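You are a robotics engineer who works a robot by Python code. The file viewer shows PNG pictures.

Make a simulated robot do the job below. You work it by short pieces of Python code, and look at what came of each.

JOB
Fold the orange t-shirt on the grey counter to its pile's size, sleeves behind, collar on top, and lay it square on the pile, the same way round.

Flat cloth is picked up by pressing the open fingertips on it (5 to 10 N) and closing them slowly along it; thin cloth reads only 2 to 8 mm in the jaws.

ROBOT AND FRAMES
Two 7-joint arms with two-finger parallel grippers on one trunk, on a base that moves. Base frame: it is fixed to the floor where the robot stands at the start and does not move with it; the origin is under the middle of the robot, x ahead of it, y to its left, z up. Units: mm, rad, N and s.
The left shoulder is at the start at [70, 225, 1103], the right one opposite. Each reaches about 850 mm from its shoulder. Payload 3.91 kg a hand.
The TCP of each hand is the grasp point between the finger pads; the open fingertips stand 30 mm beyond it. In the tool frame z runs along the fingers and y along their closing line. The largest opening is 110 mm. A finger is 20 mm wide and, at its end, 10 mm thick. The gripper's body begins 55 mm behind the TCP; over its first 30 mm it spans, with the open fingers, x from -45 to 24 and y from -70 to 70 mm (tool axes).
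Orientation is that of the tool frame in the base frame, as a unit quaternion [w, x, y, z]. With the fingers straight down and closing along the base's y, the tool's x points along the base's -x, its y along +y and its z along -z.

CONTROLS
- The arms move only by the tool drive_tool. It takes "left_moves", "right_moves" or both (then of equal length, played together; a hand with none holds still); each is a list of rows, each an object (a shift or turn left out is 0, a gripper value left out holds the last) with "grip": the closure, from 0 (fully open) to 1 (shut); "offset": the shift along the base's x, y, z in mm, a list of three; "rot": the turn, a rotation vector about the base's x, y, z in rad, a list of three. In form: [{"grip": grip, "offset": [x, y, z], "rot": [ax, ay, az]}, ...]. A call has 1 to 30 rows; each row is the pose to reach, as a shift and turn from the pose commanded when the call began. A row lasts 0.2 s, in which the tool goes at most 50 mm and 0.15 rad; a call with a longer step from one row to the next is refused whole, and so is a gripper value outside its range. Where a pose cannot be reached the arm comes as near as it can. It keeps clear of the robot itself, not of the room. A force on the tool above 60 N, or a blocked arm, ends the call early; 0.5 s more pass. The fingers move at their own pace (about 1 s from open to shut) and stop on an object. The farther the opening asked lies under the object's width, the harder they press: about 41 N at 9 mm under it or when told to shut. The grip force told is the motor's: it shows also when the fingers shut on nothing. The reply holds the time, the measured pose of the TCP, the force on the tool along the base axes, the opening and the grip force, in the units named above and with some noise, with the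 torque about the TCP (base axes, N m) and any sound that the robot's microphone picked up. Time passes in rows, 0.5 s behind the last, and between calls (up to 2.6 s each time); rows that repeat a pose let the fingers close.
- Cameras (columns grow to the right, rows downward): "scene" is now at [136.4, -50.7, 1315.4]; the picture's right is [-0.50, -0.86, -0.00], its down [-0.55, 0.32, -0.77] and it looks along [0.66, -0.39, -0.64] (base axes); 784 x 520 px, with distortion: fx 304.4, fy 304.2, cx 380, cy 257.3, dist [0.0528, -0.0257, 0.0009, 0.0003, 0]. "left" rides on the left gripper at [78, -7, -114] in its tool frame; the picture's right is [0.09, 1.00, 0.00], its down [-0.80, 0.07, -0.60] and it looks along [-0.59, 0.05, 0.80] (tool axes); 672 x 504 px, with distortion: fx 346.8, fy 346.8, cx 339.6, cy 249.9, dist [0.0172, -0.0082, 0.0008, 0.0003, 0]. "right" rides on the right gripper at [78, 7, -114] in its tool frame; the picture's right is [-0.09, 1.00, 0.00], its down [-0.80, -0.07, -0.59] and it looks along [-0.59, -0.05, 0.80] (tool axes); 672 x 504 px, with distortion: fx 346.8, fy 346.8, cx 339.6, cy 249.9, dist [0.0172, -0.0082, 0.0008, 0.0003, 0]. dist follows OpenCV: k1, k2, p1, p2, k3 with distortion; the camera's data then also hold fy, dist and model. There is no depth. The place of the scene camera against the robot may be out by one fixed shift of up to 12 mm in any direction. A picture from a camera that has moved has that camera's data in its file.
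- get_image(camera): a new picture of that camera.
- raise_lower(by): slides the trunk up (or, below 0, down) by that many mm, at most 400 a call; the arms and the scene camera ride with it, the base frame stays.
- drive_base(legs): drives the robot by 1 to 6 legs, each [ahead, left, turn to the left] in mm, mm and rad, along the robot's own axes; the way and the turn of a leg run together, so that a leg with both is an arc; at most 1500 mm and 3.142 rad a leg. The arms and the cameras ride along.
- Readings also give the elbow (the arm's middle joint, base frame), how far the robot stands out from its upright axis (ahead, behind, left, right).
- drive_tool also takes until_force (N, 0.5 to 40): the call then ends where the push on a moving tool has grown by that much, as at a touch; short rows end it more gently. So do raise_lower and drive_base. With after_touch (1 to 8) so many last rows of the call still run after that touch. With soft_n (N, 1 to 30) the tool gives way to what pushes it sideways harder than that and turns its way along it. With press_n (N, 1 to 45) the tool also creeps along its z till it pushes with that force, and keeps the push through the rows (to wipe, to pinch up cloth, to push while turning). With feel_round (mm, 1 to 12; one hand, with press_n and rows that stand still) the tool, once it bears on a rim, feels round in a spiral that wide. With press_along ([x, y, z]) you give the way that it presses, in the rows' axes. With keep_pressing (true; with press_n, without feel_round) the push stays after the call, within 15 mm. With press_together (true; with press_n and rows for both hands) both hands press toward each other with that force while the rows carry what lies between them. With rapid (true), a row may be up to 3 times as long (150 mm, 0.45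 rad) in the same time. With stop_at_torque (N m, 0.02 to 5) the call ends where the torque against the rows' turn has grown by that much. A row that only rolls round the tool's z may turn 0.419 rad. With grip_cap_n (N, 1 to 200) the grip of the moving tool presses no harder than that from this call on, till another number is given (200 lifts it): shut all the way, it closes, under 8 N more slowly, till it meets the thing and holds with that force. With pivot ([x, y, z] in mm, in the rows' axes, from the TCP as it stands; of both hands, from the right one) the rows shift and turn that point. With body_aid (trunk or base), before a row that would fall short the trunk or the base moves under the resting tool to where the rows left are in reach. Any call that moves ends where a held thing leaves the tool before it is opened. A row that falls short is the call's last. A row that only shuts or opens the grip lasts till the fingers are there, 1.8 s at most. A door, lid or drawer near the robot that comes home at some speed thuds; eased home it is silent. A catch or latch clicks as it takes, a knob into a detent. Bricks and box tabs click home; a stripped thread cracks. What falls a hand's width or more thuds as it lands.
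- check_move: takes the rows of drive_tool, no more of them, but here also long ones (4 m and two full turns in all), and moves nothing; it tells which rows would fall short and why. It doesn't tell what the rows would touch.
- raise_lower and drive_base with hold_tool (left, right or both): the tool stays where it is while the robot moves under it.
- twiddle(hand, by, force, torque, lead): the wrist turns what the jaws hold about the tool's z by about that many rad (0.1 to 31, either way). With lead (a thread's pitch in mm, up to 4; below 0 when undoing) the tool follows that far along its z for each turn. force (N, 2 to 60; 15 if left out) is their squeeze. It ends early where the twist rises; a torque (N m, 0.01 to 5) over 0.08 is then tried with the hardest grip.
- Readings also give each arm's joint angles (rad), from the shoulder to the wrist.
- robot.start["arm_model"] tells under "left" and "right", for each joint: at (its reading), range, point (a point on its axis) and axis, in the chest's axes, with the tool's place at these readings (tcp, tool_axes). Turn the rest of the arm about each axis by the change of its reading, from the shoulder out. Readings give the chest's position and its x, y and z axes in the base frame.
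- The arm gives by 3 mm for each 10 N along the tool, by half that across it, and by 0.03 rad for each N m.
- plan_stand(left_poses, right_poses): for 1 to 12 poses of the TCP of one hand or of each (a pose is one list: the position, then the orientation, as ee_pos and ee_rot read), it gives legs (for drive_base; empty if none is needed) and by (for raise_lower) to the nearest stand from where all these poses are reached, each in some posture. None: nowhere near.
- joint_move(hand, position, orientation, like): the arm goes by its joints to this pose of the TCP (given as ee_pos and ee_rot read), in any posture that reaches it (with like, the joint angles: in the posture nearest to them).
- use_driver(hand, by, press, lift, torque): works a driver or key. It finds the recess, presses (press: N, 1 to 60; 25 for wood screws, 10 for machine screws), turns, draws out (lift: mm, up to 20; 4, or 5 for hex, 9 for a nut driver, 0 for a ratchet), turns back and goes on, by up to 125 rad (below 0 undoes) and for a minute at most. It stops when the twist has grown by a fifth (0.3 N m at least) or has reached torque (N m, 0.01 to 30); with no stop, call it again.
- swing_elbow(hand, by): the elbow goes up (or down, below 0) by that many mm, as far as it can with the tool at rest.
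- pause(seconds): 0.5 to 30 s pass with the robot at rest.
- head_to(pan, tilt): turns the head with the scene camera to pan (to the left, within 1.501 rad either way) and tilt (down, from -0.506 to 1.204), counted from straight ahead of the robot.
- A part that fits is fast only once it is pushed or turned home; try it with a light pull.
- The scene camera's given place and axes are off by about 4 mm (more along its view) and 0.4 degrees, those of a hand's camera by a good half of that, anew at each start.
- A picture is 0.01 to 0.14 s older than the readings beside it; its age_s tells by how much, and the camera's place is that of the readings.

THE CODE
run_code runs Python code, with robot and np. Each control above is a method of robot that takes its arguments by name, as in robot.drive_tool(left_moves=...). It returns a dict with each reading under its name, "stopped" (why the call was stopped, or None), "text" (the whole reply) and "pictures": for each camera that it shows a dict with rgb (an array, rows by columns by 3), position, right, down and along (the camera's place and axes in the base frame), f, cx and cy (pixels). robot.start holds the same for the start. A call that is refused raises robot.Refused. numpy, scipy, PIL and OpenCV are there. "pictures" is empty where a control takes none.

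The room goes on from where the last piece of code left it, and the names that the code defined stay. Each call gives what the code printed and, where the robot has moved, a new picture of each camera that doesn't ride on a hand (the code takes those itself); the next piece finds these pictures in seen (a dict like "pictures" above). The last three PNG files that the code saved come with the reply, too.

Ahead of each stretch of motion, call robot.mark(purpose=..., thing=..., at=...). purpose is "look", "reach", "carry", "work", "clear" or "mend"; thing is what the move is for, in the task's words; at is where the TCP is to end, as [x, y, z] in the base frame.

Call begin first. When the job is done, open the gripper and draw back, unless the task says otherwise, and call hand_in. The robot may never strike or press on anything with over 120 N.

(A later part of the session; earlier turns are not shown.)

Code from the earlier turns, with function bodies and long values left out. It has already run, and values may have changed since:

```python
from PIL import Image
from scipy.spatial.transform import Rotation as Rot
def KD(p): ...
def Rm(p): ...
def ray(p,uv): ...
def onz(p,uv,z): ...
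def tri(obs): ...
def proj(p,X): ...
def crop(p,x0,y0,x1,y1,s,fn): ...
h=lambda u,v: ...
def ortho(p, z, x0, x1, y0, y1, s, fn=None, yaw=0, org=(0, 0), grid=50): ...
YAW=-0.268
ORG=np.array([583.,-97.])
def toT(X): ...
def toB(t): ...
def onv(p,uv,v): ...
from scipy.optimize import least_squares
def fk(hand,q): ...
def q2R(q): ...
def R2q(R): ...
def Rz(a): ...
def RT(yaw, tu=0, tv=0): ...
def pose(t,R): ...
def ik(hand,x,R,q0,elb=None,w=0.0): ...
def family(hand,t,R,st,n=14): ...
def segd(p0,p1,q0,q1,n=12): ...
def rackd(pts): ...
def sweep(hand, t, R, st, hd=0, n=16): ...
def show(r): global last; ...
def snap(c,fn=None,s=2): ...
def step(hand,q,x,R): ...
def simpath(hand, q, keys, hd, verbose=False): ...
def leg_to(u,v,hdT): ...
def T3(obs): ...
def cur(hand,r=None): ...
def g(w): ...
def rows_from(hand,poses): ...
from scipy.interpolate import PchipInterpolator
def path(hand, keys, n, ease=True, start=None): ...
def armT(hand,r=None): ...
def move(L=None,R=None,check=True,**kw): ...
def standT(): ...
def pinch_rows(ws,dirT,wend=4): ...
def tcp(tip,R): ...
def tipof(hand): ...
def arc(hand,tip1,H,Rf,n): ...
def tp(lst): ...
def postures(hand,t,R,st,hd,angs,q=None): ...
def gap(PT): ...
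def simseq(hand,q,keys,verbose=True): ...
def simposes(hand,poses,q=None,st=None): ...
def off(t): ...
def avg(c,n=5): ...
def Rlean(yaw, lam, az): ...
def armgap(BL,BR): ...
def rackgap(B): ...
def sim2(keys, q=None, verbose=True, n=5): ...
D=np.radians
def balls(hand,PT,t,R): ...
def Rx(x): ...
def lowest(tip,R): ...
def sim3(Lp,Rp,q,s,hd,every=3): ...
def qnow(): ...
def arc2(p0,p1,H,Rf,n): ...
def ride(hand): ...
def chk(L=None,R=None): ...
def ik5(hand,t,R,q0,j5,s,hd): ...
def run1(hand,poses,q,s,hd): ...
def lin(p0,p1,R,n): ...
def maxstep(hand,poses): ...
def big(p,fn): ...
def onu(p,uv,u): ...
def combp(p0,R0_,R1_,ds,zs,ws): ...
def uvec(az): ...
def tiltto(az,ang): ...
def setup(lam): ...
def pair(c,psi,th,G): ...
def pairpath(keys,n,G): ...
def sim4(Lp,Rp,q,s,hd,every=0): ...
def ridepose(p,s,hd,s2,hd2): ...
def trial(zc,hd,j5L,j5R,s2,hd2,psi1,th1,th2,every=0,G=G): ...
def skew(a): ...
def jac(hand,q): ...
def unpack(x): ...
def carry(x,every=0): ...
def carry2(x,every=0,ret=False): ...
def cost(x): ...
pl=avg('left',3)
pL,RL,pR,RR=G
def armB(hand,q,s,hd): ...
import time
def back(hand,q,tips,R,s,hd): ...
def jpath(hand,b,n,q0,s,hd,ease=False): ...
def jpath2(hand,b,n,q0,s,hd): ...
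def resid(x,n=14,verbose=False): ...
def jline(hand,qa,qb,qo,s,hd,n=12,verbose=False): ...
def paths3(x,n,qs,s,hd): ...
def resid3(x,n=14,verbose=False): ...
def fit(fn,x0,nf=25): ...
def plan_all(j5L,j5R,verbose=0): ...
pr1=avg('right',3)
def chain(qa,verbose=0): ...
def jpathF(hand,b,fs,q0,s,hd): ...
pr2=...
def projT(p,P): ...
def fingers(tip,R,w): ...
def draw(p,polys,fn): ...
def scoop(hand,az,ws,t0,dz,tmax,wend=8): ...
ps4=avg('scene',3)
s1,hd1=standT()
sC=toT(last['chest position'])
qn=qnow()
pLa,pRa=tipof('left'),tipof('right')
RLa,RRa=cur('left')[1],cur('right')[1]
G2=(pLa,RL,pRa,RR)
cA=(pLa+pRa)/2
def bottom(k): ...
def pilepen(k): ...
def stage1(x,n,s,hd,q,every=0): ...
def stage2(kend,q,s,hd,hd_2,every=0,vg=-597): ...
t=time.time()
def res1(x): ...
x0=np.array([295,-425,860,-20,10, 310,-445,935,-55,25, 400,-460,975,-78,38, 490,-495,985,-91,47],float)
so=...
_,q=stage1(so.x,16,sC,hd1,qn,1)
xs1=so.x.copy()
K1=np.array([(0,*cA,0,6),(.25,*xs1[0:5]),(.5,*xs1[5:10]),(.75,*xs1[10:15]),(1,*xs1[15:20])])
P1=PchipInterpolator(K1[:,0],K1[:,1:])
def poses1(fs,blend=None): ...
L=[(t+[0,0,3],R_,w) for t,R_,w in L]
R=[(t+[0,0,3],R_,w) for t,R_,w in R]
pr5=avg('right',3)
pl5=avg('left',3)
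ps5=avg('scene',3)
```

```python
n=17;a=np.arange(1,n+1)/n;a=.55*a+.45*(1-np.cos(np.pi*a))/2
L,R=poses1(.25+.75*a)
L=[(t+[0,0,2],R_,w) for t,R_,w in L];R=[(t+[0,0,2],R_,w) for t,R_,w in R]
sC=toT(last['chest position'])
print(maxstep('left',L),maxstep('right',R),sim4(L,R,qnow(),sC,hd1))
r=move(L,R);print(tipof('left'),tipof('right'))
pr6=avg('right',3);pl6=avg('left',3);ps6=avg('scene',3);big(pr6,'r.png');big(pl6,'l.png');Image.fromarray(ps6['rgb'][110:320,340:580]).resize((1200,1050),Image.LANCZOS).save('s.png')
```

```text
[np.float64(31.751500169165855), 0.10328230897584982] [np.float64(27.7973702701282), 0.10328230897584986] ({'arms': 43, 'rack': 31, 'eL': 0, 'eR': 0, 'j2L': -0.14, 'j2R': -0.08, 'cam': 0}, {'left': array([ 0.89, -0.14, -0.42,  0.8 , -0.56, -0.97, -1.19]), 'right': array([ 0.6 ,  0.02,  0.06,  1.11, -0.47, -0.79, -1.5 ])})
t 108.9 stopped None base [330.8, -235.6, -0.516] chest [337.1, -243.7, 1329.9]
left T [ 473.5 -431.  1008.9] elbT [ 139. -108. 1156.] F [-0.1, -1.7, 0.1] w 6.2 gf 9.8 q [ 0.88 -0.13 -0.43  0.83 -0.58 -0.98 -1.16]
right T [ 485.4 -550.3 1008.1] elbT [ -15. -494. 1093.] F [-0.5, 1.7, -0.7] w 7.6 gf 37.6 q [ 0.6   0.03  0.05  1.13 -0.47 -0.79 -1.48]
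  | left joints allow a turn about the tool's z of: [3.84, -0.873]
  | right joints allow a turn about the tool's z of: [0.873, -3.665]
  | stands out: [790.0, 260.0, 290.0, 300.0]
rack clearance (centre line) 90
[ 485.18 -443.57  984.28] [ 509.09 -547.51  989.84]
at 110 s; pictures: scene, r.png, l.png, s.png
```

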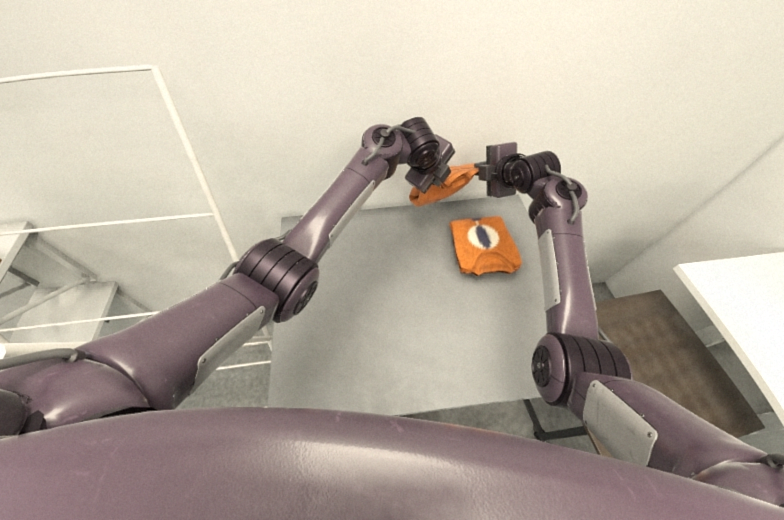

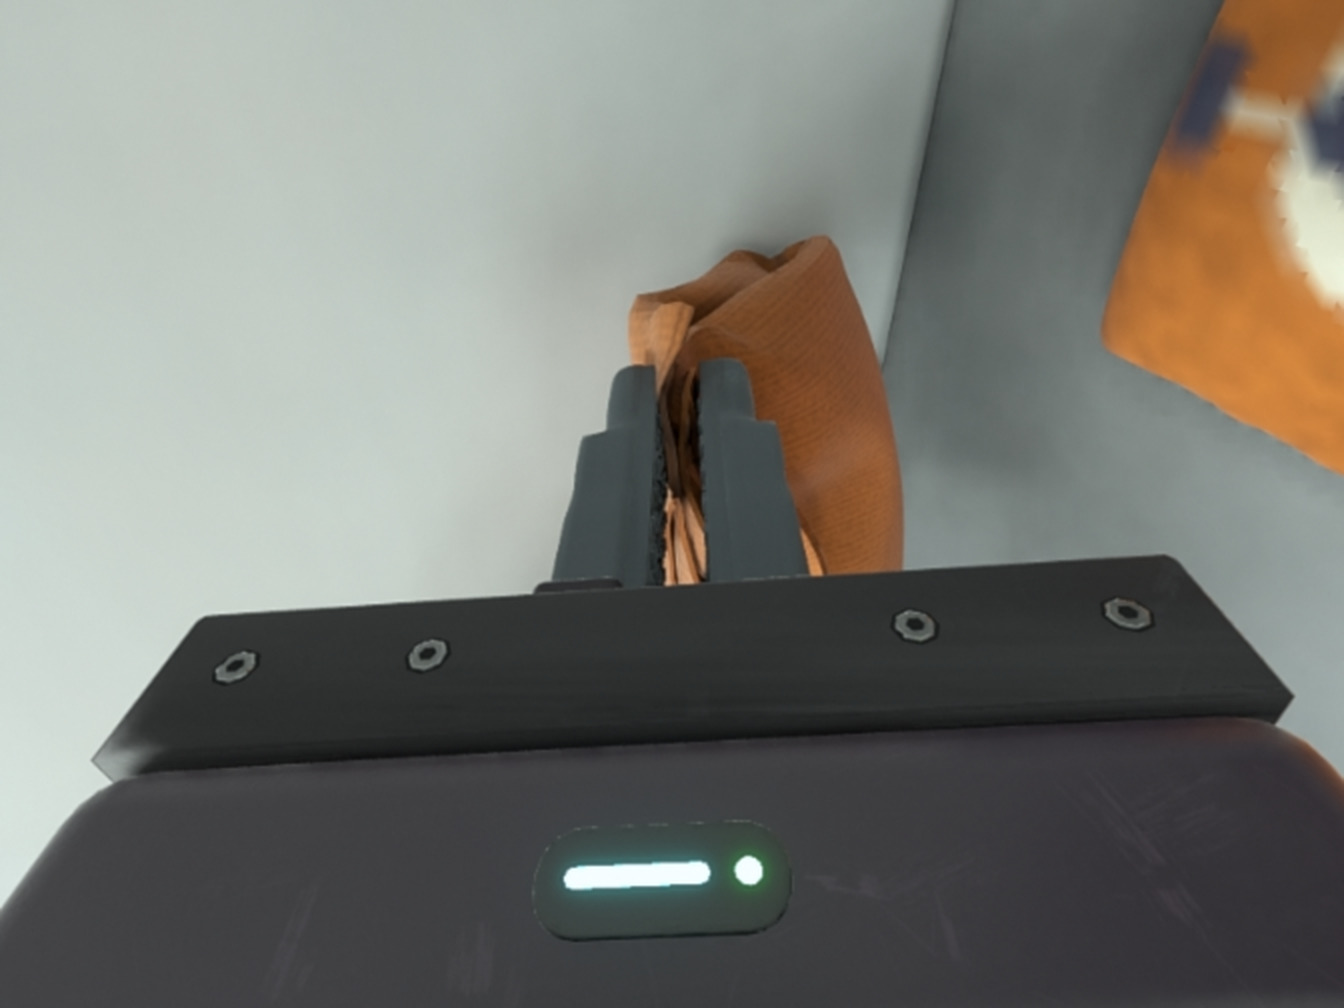

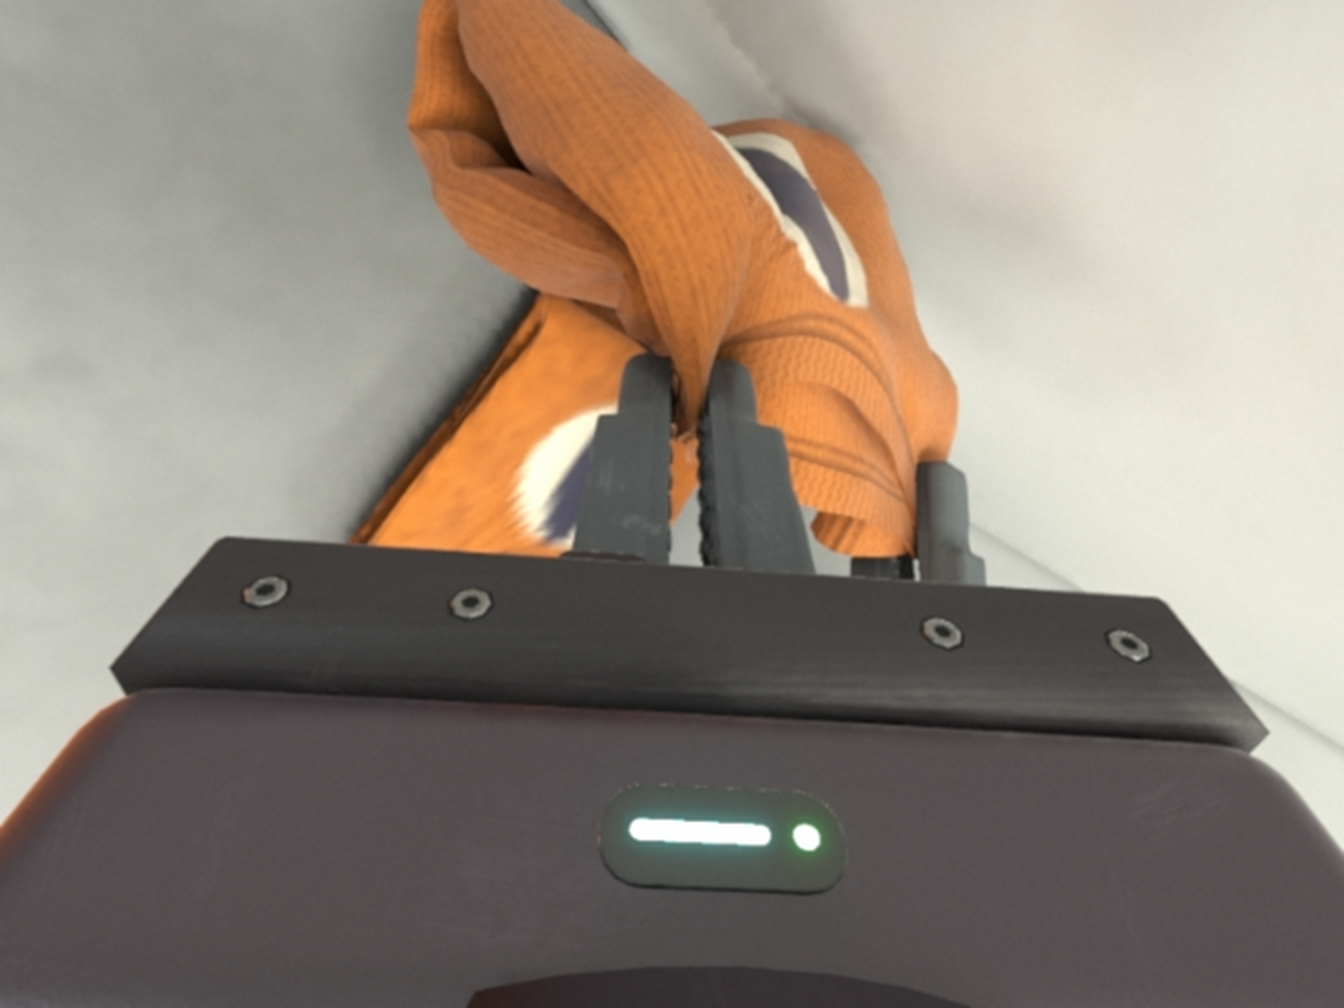

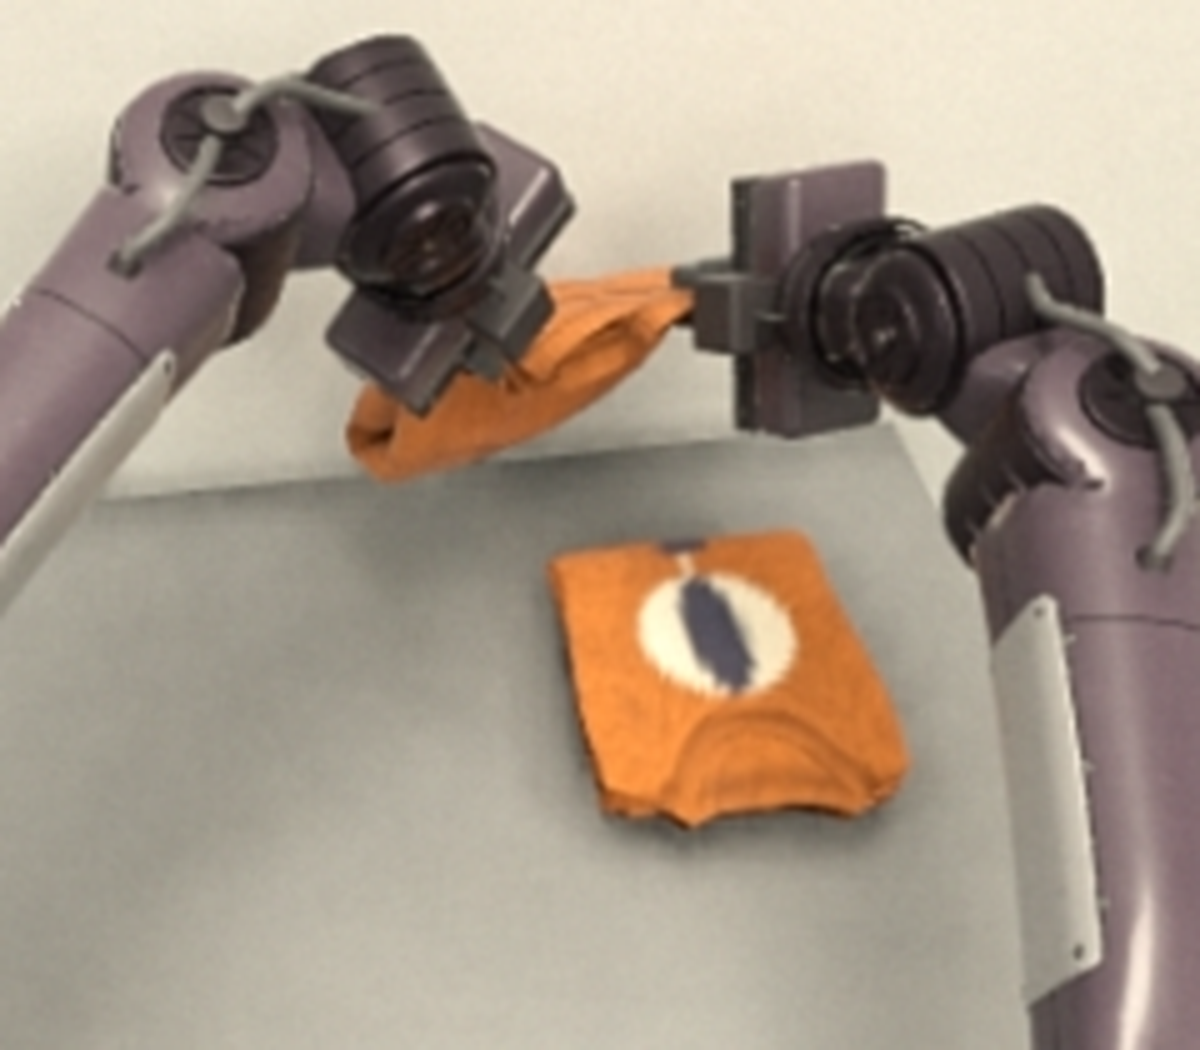

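```python
print('right fold corner',T3([(pr6,h(800,243)),(pl6,h(775,124))]),T3([(pr6,h(822,238)),(pl6,h(745,122))]),T3([(pr6,h(742,252)),(pl6,h(845,145))]))
print('left fold corner',T3([(ps6,(417,205.3)),(pl6,h(410,125))]),T3([(ps6,(417,205.3)),(pl6,h(425,0))]))
for z in(800,820,840,860,880,900):
    P=toT(onz(ps6,(416,204.5),z));Q=toT(onz(pr6,h(815,240),z))
    print(z,P.round(),(projT(pl6,P)*2).round(),(projT(pr6,P)*2).round(),'|',Q.round(),(projT(pl6,Q)*2).round(),((projT(ps6,Q)-[340,110])*5).round())
ortho(ps6,814,230,600,-740,-380,3,'o.png',yaw=YAW,org=ORG,grid=50)
```

```text
right fold corner (array([ 601.9, -523.1,  855.1]), [0.7, 0.7]) (array([ 600.1, -521.5,  840.9]), [1.1, 1.1]) (array([ 602.1, -529. ,  889.8]), [2.2, 2.2])
left fold corner (array([ 505.8, -402.6,  881.6]), [4.6, 4.6]) (array([ 541.5, -407.5,  841.6]), [10.6, 10.6])
800 [ 585. -428.  800.] [[522. -40.]] [[878. 401.]] | [ 642. -498.  800.] [[715. -15.]] [[469. 399.]]
820 [ 567. -422.  820.] [[506.  -6.]] [[878. 440.]] | [ 624. -509.  820.] [[733.  44.]] [[496. 394.]]
840 [ 549. -417.  840.] [[488.  31.]] [[879. 482.]] | [ 606. -519.  840.] [[751. 103.]] [[524. 389.]]
860 [ 530. -411.  860.] [[467.  74.]] [[879. 528.]] | [ 588. -529.  860.] [[769. 164.]] [[554. 383.]]
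880 [ 512. -406.  880.] [[443. 123.]] [[880. 579.]] | [ 571. -540.  880.] [[788. 226.]] [[585. 378.]]
900 [ 494. -400.  900.] [[416. 180.]] [[881. 636.]] | [ 553. -550.  900.] [[807. 290.]] [[618. 371.]]
at 110 s; pictures: o.png
```

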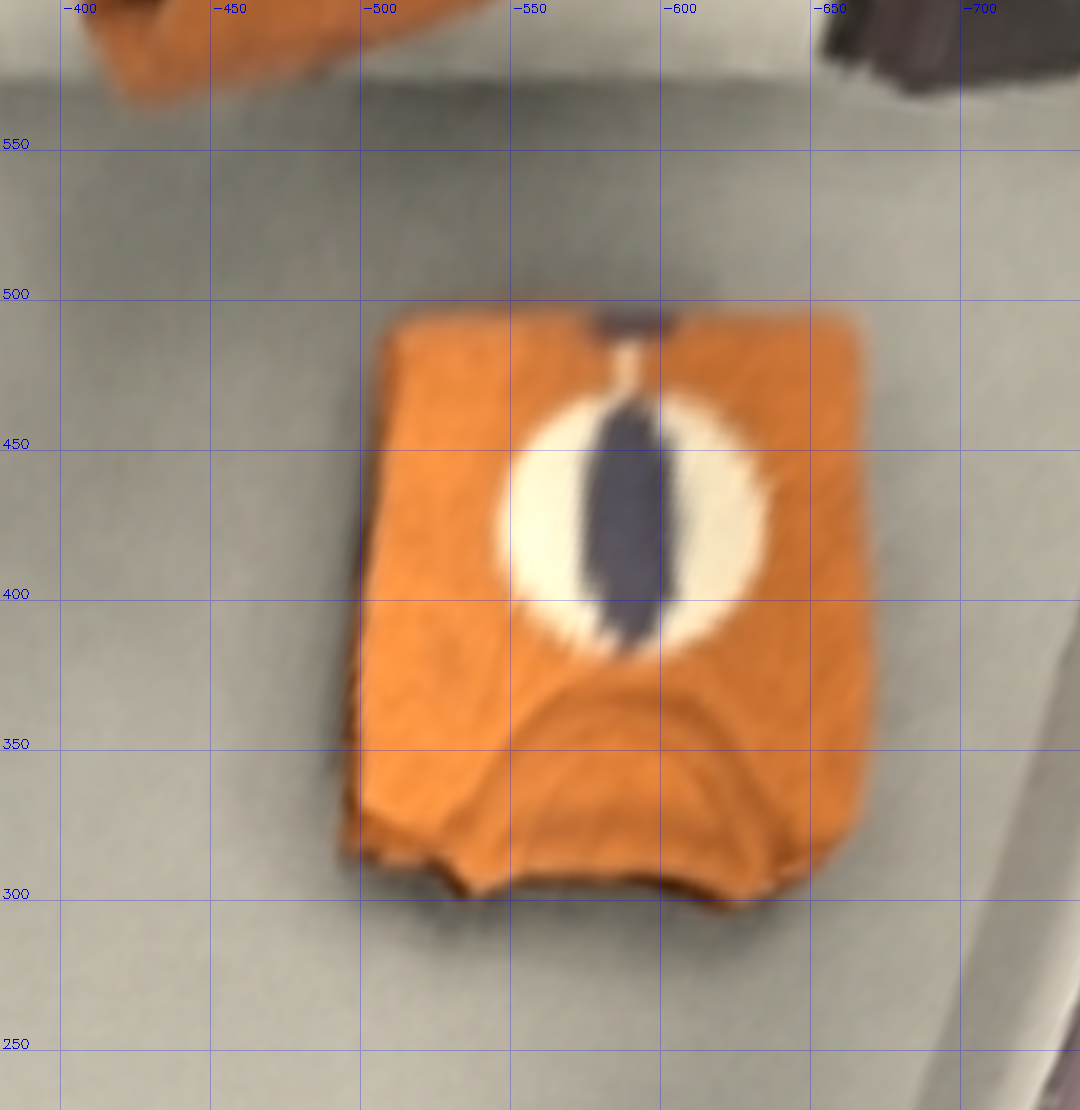

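```python
s1,hd1=standT();sC=toT(last['chest position']);qn=qnow()
kend=np.array([*((tipof('left')+tipof('right'))/2),xs1[18],xs1[19]]);print(kend)
def stage2b(h2,vg=-599,th=(58,60,52,45),every=0):
    c2=ridepose(kend[:3],s1,hd1,s1,h2);s2=ridepose(sC,s1,hd1,s1,h2)
    L,R=pairpath([(0,*c2,kend[3]+np.degrees(h2-hd1),kend[4]),(.35,412,vg,972,-99,th[0]),(.5,398,vg,940,-99,th[1]),(.8,368,vg,875,-99,th[2]),(1,352,vg,832,-99,th[3])],10,G2)
    return c2.round(),sim4(L,R,qn,s2,h2,every)[0]
for h2 in(-.25,-.3,-.34,-.375,-.4):print(h2,stage2b(h2))
print(stage2b(-.375,every=1))
```

```text
[ 497.13 -495.54  987.06  -91.44   47.17]
-0.25 (array([ 497., -497.,  987.]), {'arms': 43, 'rack': 30, 'eL': 0, 'eR': 0, 'j2L': -0.36, 'j2R': 0.07, 'cam': 0})
-0.3 (array([ 481., -532.,  987.]), {'arms': 43, 'rack': 24, 'eL': 0, 'eR': 0, 'j2L': -0.27, 'j2R': 0.06, 'cam': 0})
-0.34 (array([ 467., -559.,  987.]), {'arms': 43, 'rack': 21, 'eL': 0, 'eR': 0, 'j2L': -0.2, 'j2R': 0.05, 'cam': 0})
-0.375 (array([ 454., -582.,  987.]), {'arms': 43, 'rack': 19, 'eL': 0, 'eR': 0, 'j2L': -0.15, 'j2R': 0.04, 'cam': 0})
-0.4 (array([ 444., -599.,  987.]), {'arms': 43, 'rack': 18, 'eL': 0, 'eR': 0, 'j2L': -0.12, 'j2R': 0.03, 'cam': 0})
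0 43 19 qL [ 0.83 -0.11 -0.54  0.91 -0.5  -0.96 -1.16] [ 146. -147. 1144.] qR [ 0.52  0.04  0.08  1.18 -0.5  -0.71 -1.5 ] [ -68. -514. 1082.]
1 43 19 qL [ 0.79 -0.09 -0.63  0.98 -0.43 -0.95 -1.15] [ 141. -139. 1133.] qR [ 0.46  0.05  0.11  1.23 -0.52 -0.64 -1.5 ] [ -83. -511. 1072.]
2 43 19 qL [ 0.76 -0.06 -0.71  1.04 -0.36 -0.94 -1.15] [ 137. -131. 1126.] qR [ 0.41  0.05  0.13  1.26 -0.53 -0.58 -1.51] [ -97. -508. 1064.]
3 43 19 qL [ 0.74 -0.04 -0.79  1.07 -0.29 -0.92 -1.15] [ 134. -123. 1119.] qR [ 0.36  0.06  0.15  1.27 -0.54 -0.52 -1.53] [-109. -504. 1058.]
4 43 19 qL [ 0.71 -0.03 -0.86  1.06 -0.22 -0.87 -1.15] [ 130. -118. 1113.] qR [ 0.33  0.06  0.15  1.24 -0.53 -0.44 -1.56] [-118. -501. 1054.]
5 43 19 qL [ 0.69 -0.03 -0.87  1.03 -0.21 -0.84 -1.15] [ 124. -119. 1108.] qR [ 0.31  0.06  0.15  1.22 -0.52 -0.42 -1.57] [-125. -501. 1052.]
6 43 19 qL [ 0.67 -0.06 -0.84  0.99 -0.24 -0.82 -1.14] [ 118. -123. 1105.] qR [ 0.29  0.07  0.15  1.2  -0.52 -0.45 -1.58] [-129. -502. 1051.]
7 43 19 qL [ 0.66 -0.08 -0.81  0.93 -0.27 -0.8  -1.13] [ 113. -129. 1104.] qR [ 0.29  0.08  0.14  1.18 -0.51 -0.47 -1.58] [-131. -504. 1050.]
8 43 19 qL [ 0.66 -0.11 -0.78  0.85 -0.3  -0.76 -1.13] [ 109. -137. 1105.] qR [ 0.29  0.09  0.13  1.14 -0.5  -0.5  -1.59] [-131. -506. 1051.]
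9 43 19 qL [ 0.67 -0.15 -0.74  0.75 -0.33 -0.72 -1.13] [ 107. -147. 1109.] qR [ 0.3   0.1   0.11  1.1  -0.48 -0.53 -1.6 ] [-129. -508. 1052.]
(array([ 454., -582.,  987.]), {'arms': 43, 'rack': 19, 'eL': 0, 'eR': 0, 'j2L': -0.15, 'j2R': 0.04, 'cam': 0})
at 110 s; pictures: none, as the robot has not moved
```

```python
leg=leg_to(-209,-203.5,-0.383);print(leg)
r=robot.drive_base(legs=[leg]);show(r);print(standT(),tipof('left'),tipof('right'))
pr7=avg('right',3);pl7=avg('left',3);ps7=avg('scene',3);big(pr7,'r.png');big(pl7,'l.png');Image.fromarray(ps7['rgb'][110:320,340:580]).resize((1200,1050),Image.LANCZOS).save('s.png')
```

```text
[-1.4313127956210436, -3.693009745965642, -0.135]
t 111.8 stopped None base [326.0, -242.0, -0.649] chest [333.2, -247.1, 1329.9]
left T [ 434.4 -523.8 1008.1] elbT [ 146. -159. 1156.] F [0.3, 0.5, -1.5] w 6.2 gf 9.4 q [ 0.88 -0.13 -0.43  0.83 -0.58 -0.98 -1.16]
right T [ 429.3 -643.5 1007.4] elbT [ -59. -519. 1093.] F [-0.2, 2.3, -0.8] w 7.6 gf 37.5 q [ 0.59  0.03  0.05  1.13 -0.47 -0.79 -1.48]
  | stands out: [790.0, 260.0, 280.0, 300.0]
(array([-209.43, -207.88, 1329.9 ]), -0.381) [ 444.3  -537.79  983.49] [ 453.13 -643.93  989.16]
at 116 s; pictures: scene, r.png, l.png, s.png
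```

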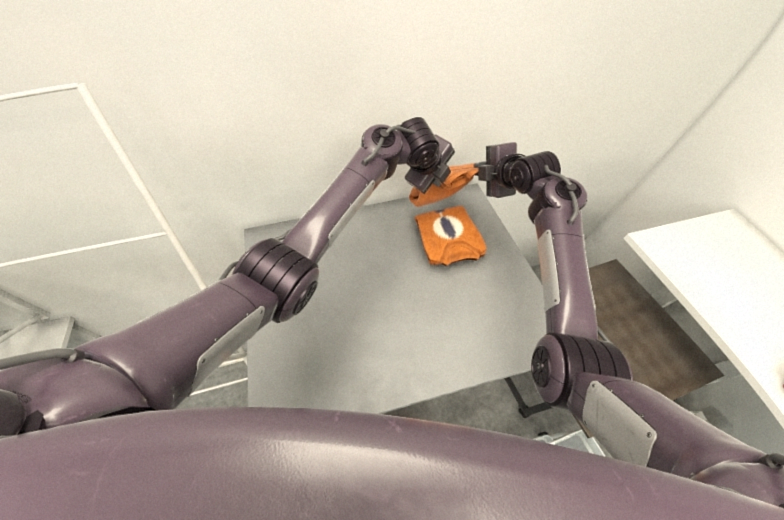

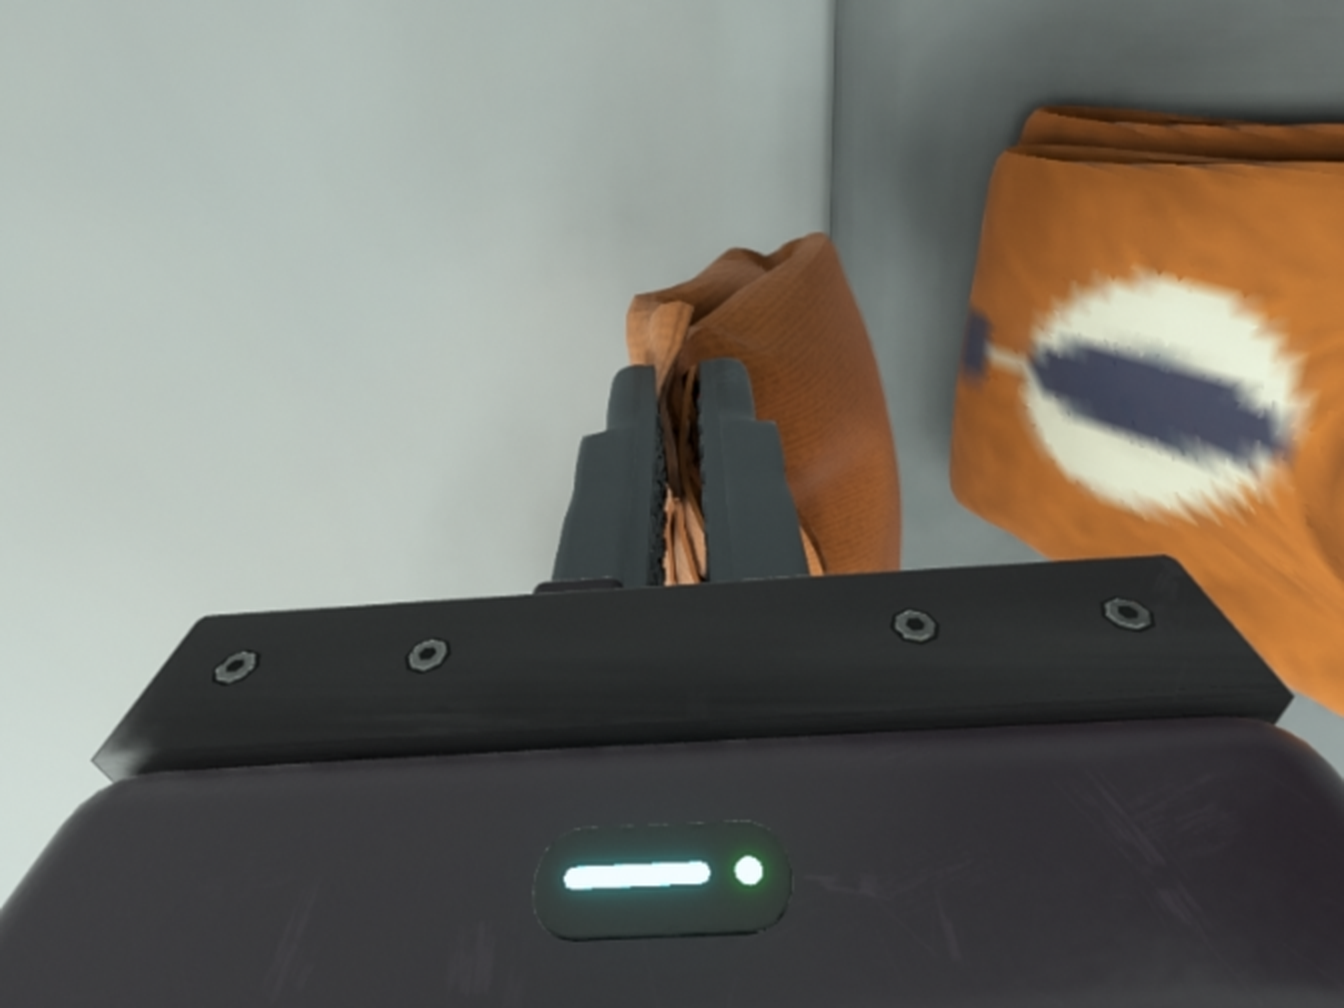

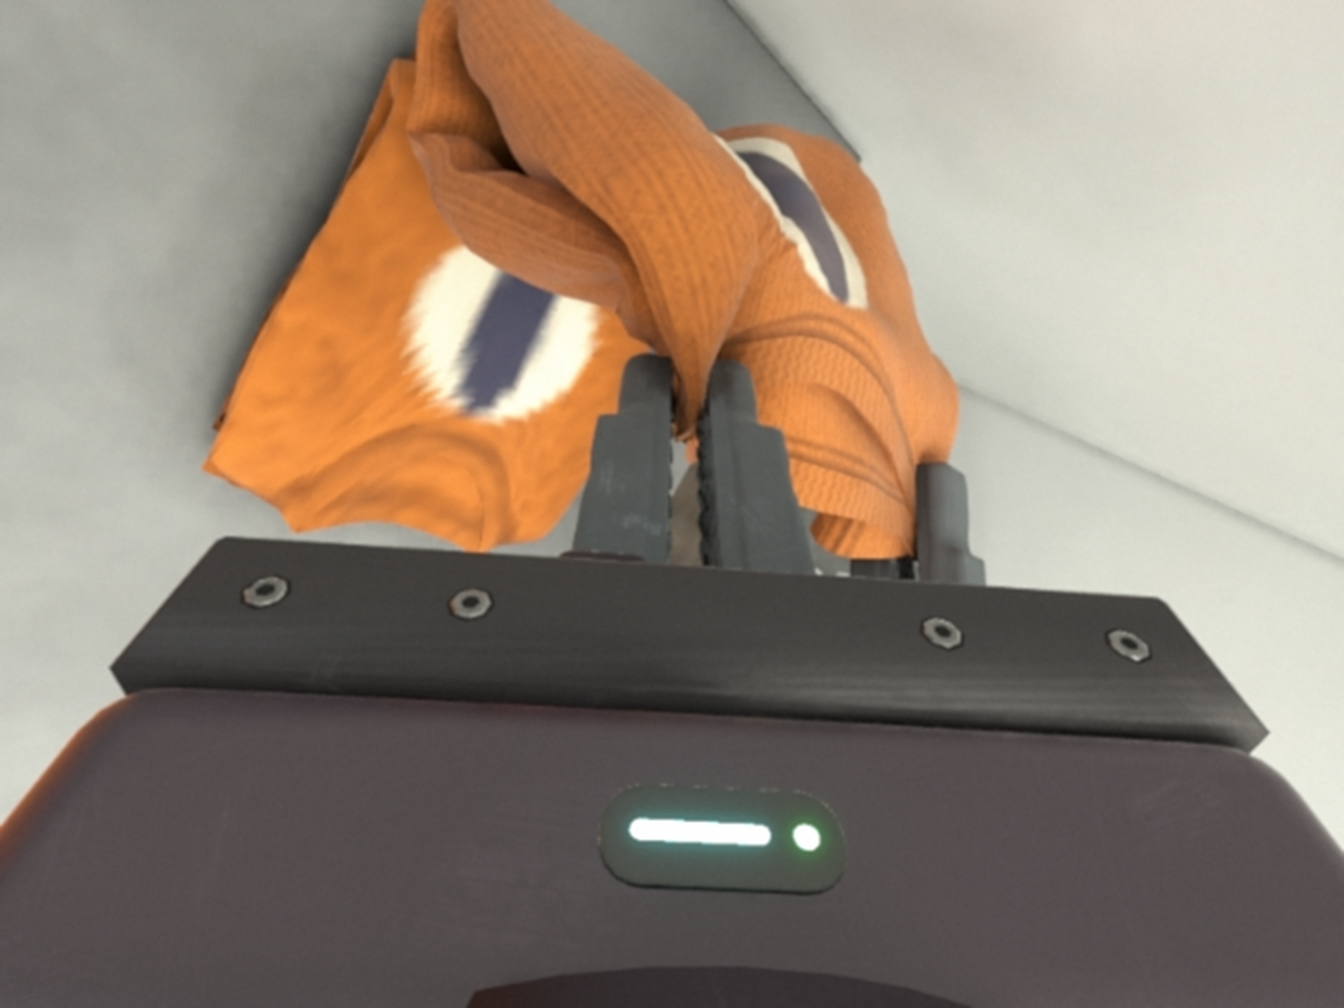

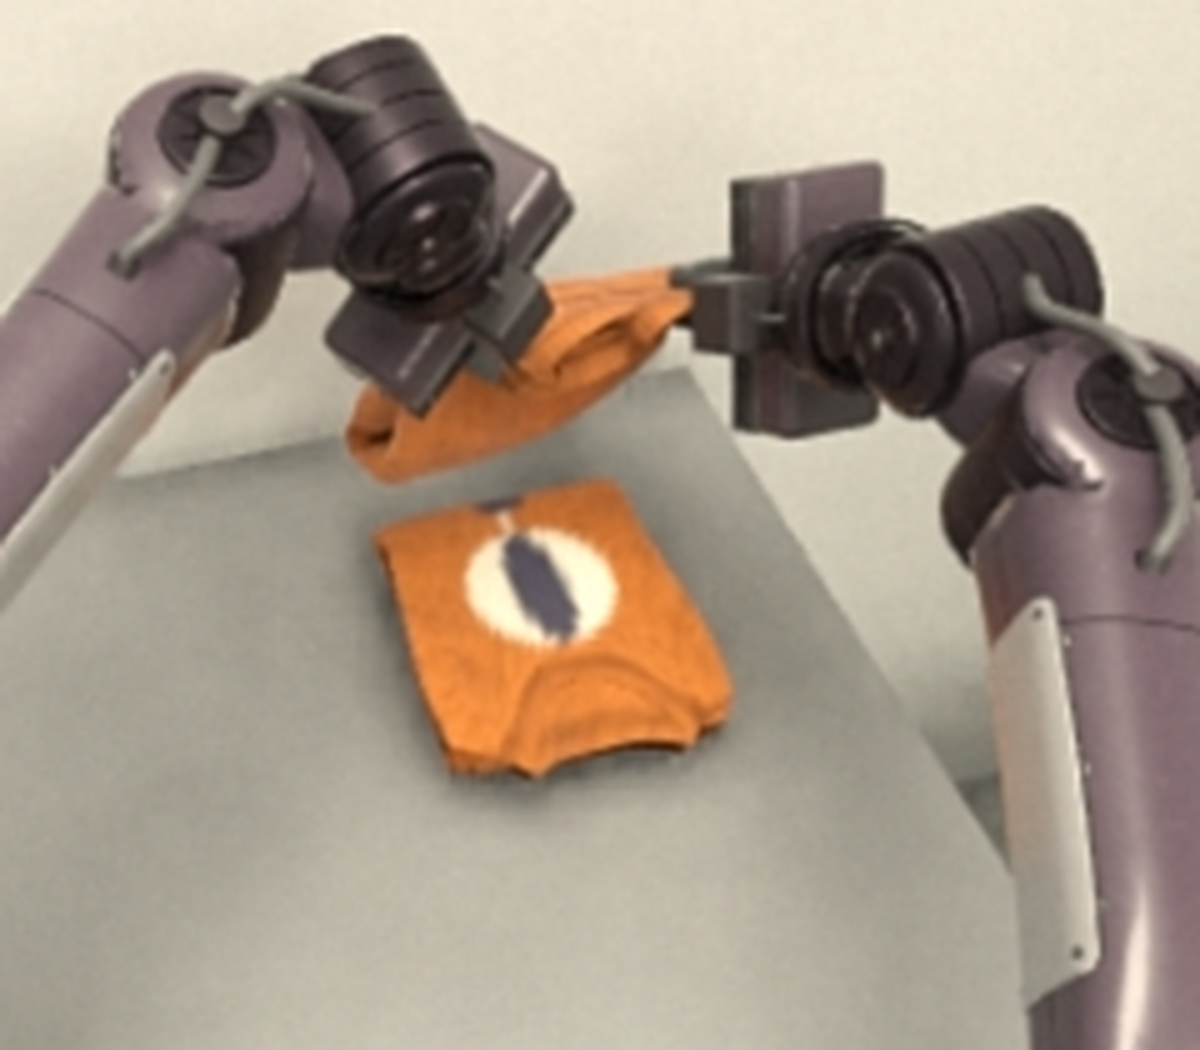

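```python
print('left collar tip',T3([(pl7,h(297,532)),(pr2,h(1060,547)),(pr1,h(878,501))]))
print('right collar tip',T3([(pl7,h(481,553)),(pr1,h(1141,520)),(pl,h(1226,532))]))
print('left shoulder',T3([(pl7,h(204,468)),(pr2,h(946,478)),(pl,h(872,466))]))
print('far left',T3([(pl7,h(393,61)),(pr7,h(953,495)),(pr6,h(1104,343))]))
print('far right',toT(onz(pr7,h(1002,152),812)),toT(onz(pr7,h(1038,108),795)),'bar',toT(onz(pr7,h(975,345),812)),T3([(pr7,h(1030,360)),(pr6,h(1302,135))]))
a=ortho(pl7,813,270,600,-720,-450,2,'a.png',yaw=YAW,org=ORG,grid=50);b=ortho(pr7,813,270,600,-720,-450,2,'b.png',yaw=YAW,org=ORG,grid=50);c=ortho(ps7,813,270,600,-720,-450,2,'c.png',yaw=YAW,org=ORG,grid=50)
Image.fromarray(np.hstack([np.array(Image.open(f)) for f in('a.png','b.png','c.png')])).save('o.png')
import os
for f in('a.png','b.png','c.png'):os.remove(f)
```

```text
left collar tip (array([ 302. , -535.2,  814.8]), [1.3, 1.1, 0.7])
right collar tip (array([ 301.1, -627.9,  808.1]), [2.9, 2.4, 1.1])
left shoulder (array([ 321.2, -495.3,  808.6]), [1.2, 1.8, 1.2])
far left (array([ 489.6, -505.5,  807.7]), [0.3, 0.6, 0.9])
far right [ 488.5  -662.01  812.  ] [ 487.15 -673.51  795.  ] bar [ 487.78 -587.24  812.  ] (array([ 464.9, -582.2,  804.9]), [2.5, 2.5])
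at 116 s; pictures: o.png
```

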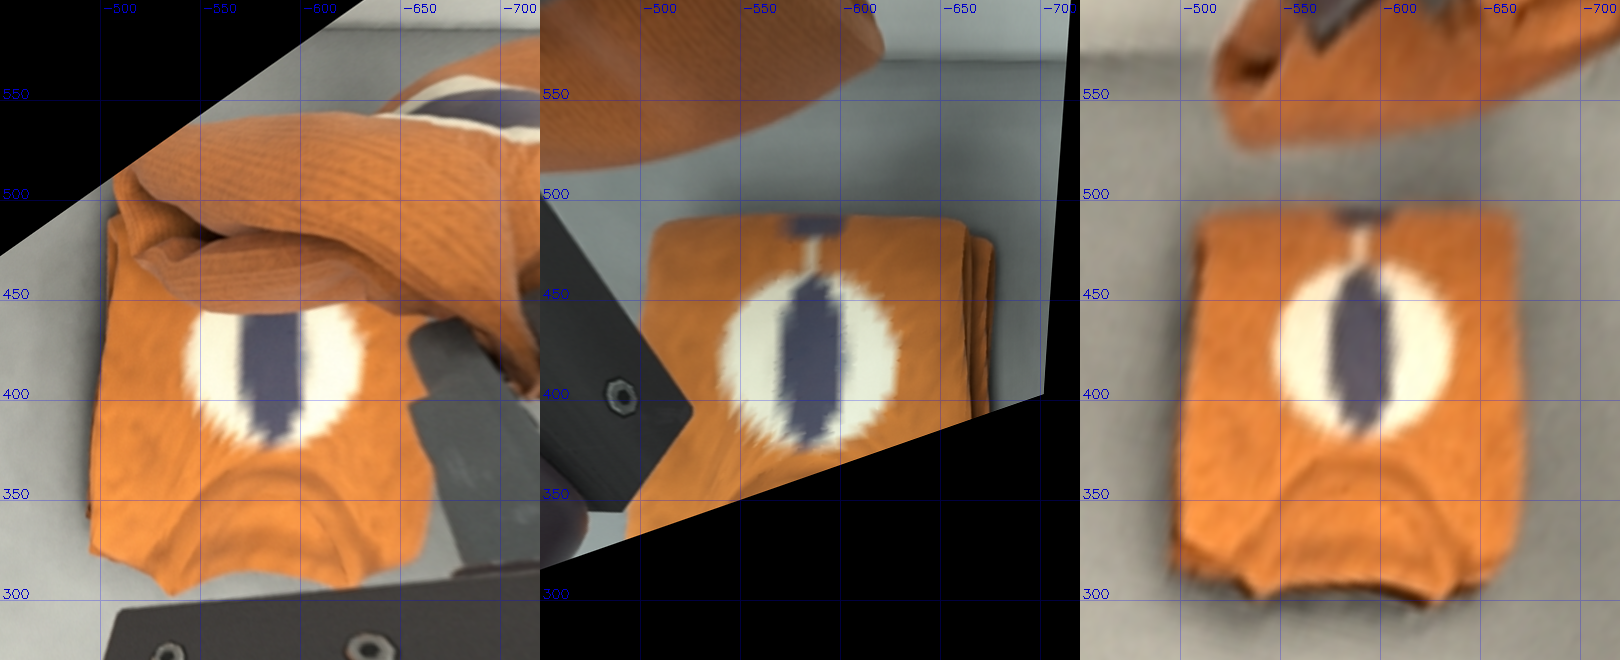

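```python
s1,hd1=standT();sC=toT(last['chest position']);qn=qnow()
cN=(tipof('left')+tipof('right'))/2;psiN=xs1[18]+np.degrees(-0.381+0.248);print(cN,psiN)
l,r_=pair(cN,D(psiN),D(xs1[19]),G2);print(l[0]-cur('left')[0],Rot.from_matrix(l[1]@cur('left')[1].T).as_rotvec(),r_[0]-cur('right')[0],Rot.from_matrix(r_[1]@cur('right')[1].T).as_rotvec())
def pp(keys,fs):
    K=np.array(keys,float);P_=PchipInterpolator(K[:,0],K[:,1:]);L=[];R=[]
    for f in fs:
        k=P_(f);l,r_=pair(k[:3],D(k[3]),D(k[4]),G2);L.append(l);R.append(r_)
    return L,R
def ease(n,e=.5):a=np.arange(1,n+1)/n;return (1-e)*a+e*(1-np.cos(np.pi*a))/2
L,R=pp([(0,*cN,psiN,xs1[19]),(.5,438,-602,951,-100,52),(1,410,-602,926,-100,55)],ease(8))
print(maxstep('left',L),maxstep('right',R),sim4(L,R,qn,sC,hd1))
r=move(L,R);print(tipof('left'),tipof('right'))
pr8=avg('right',3);pl8=avg('left',3);ps8=avg('scene',3);big(pr8,'r.png');big(pl8,'l.png');Image.fromarray(ps8['rgb'][110:320,340:580]).resize((1200,1050),Image.LANCZOS).save('s.png')
```

```text
[ 448.71 -590.86  986.32] -99.05559285421681
[0.96 0.54 0.27] [-0. -0.  0.] [-0.94 -0.54 -0.2 ] [-0.01  0.    0.01]
[np.float64(11.547404691613298), 0.024541636295231695] [np.float64(11.828748653543915), 0.02454163629523173] ({'arms': 43, 'rack': 22, 'eL': 0, 'eR': 0, 'j2L': -0.14, 'j2R': 0.04, 'cam': 0}, {'left': array([ 0.74, -0.08, -0.71,  0.92, -0.32, -0.83, -1.2 ]), 'right': array([ 0.4 ,  0.06,  0.09,  1.16, -0.47, -0.5 , -1.55])})
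t 119.2 stopped None base [326.0, -242.0, -0.649] chest [333.1, -246.4, 1329.9]
left T [ 394.5 -532.4  946.8] elbT [ 125. -134. 1118.] F [0.8, -2.6, 0.3] w 6.2 gf 9.5 q [ 0.73 -0.07 -0.7   0.96 -0.34 -0.84 -1.19]
right T [ 386.  -654.8  943.6] elbT [-110. -512. 1062.] F [0.8, 2.9, -2.5] w 7.6 gf 37.2 q [ 0.39  0.07  0.08  1.18 -0.46 -0.5  -1.53]
  | left joints allow a turn about the tool's z of: [3.665, -0.698]
  | right joints allow a turn about the tool's z of: [0.873, -3.491]
  | stands out: [750.0, 260.0, 290.0, 330.0]
rack clearance (centre line) 102
[ 407.32 -546.83  923.82] [ 411.95 -655.75  928.65]
at 120 s; pictures: scene, r.png, l.png, s.png
```

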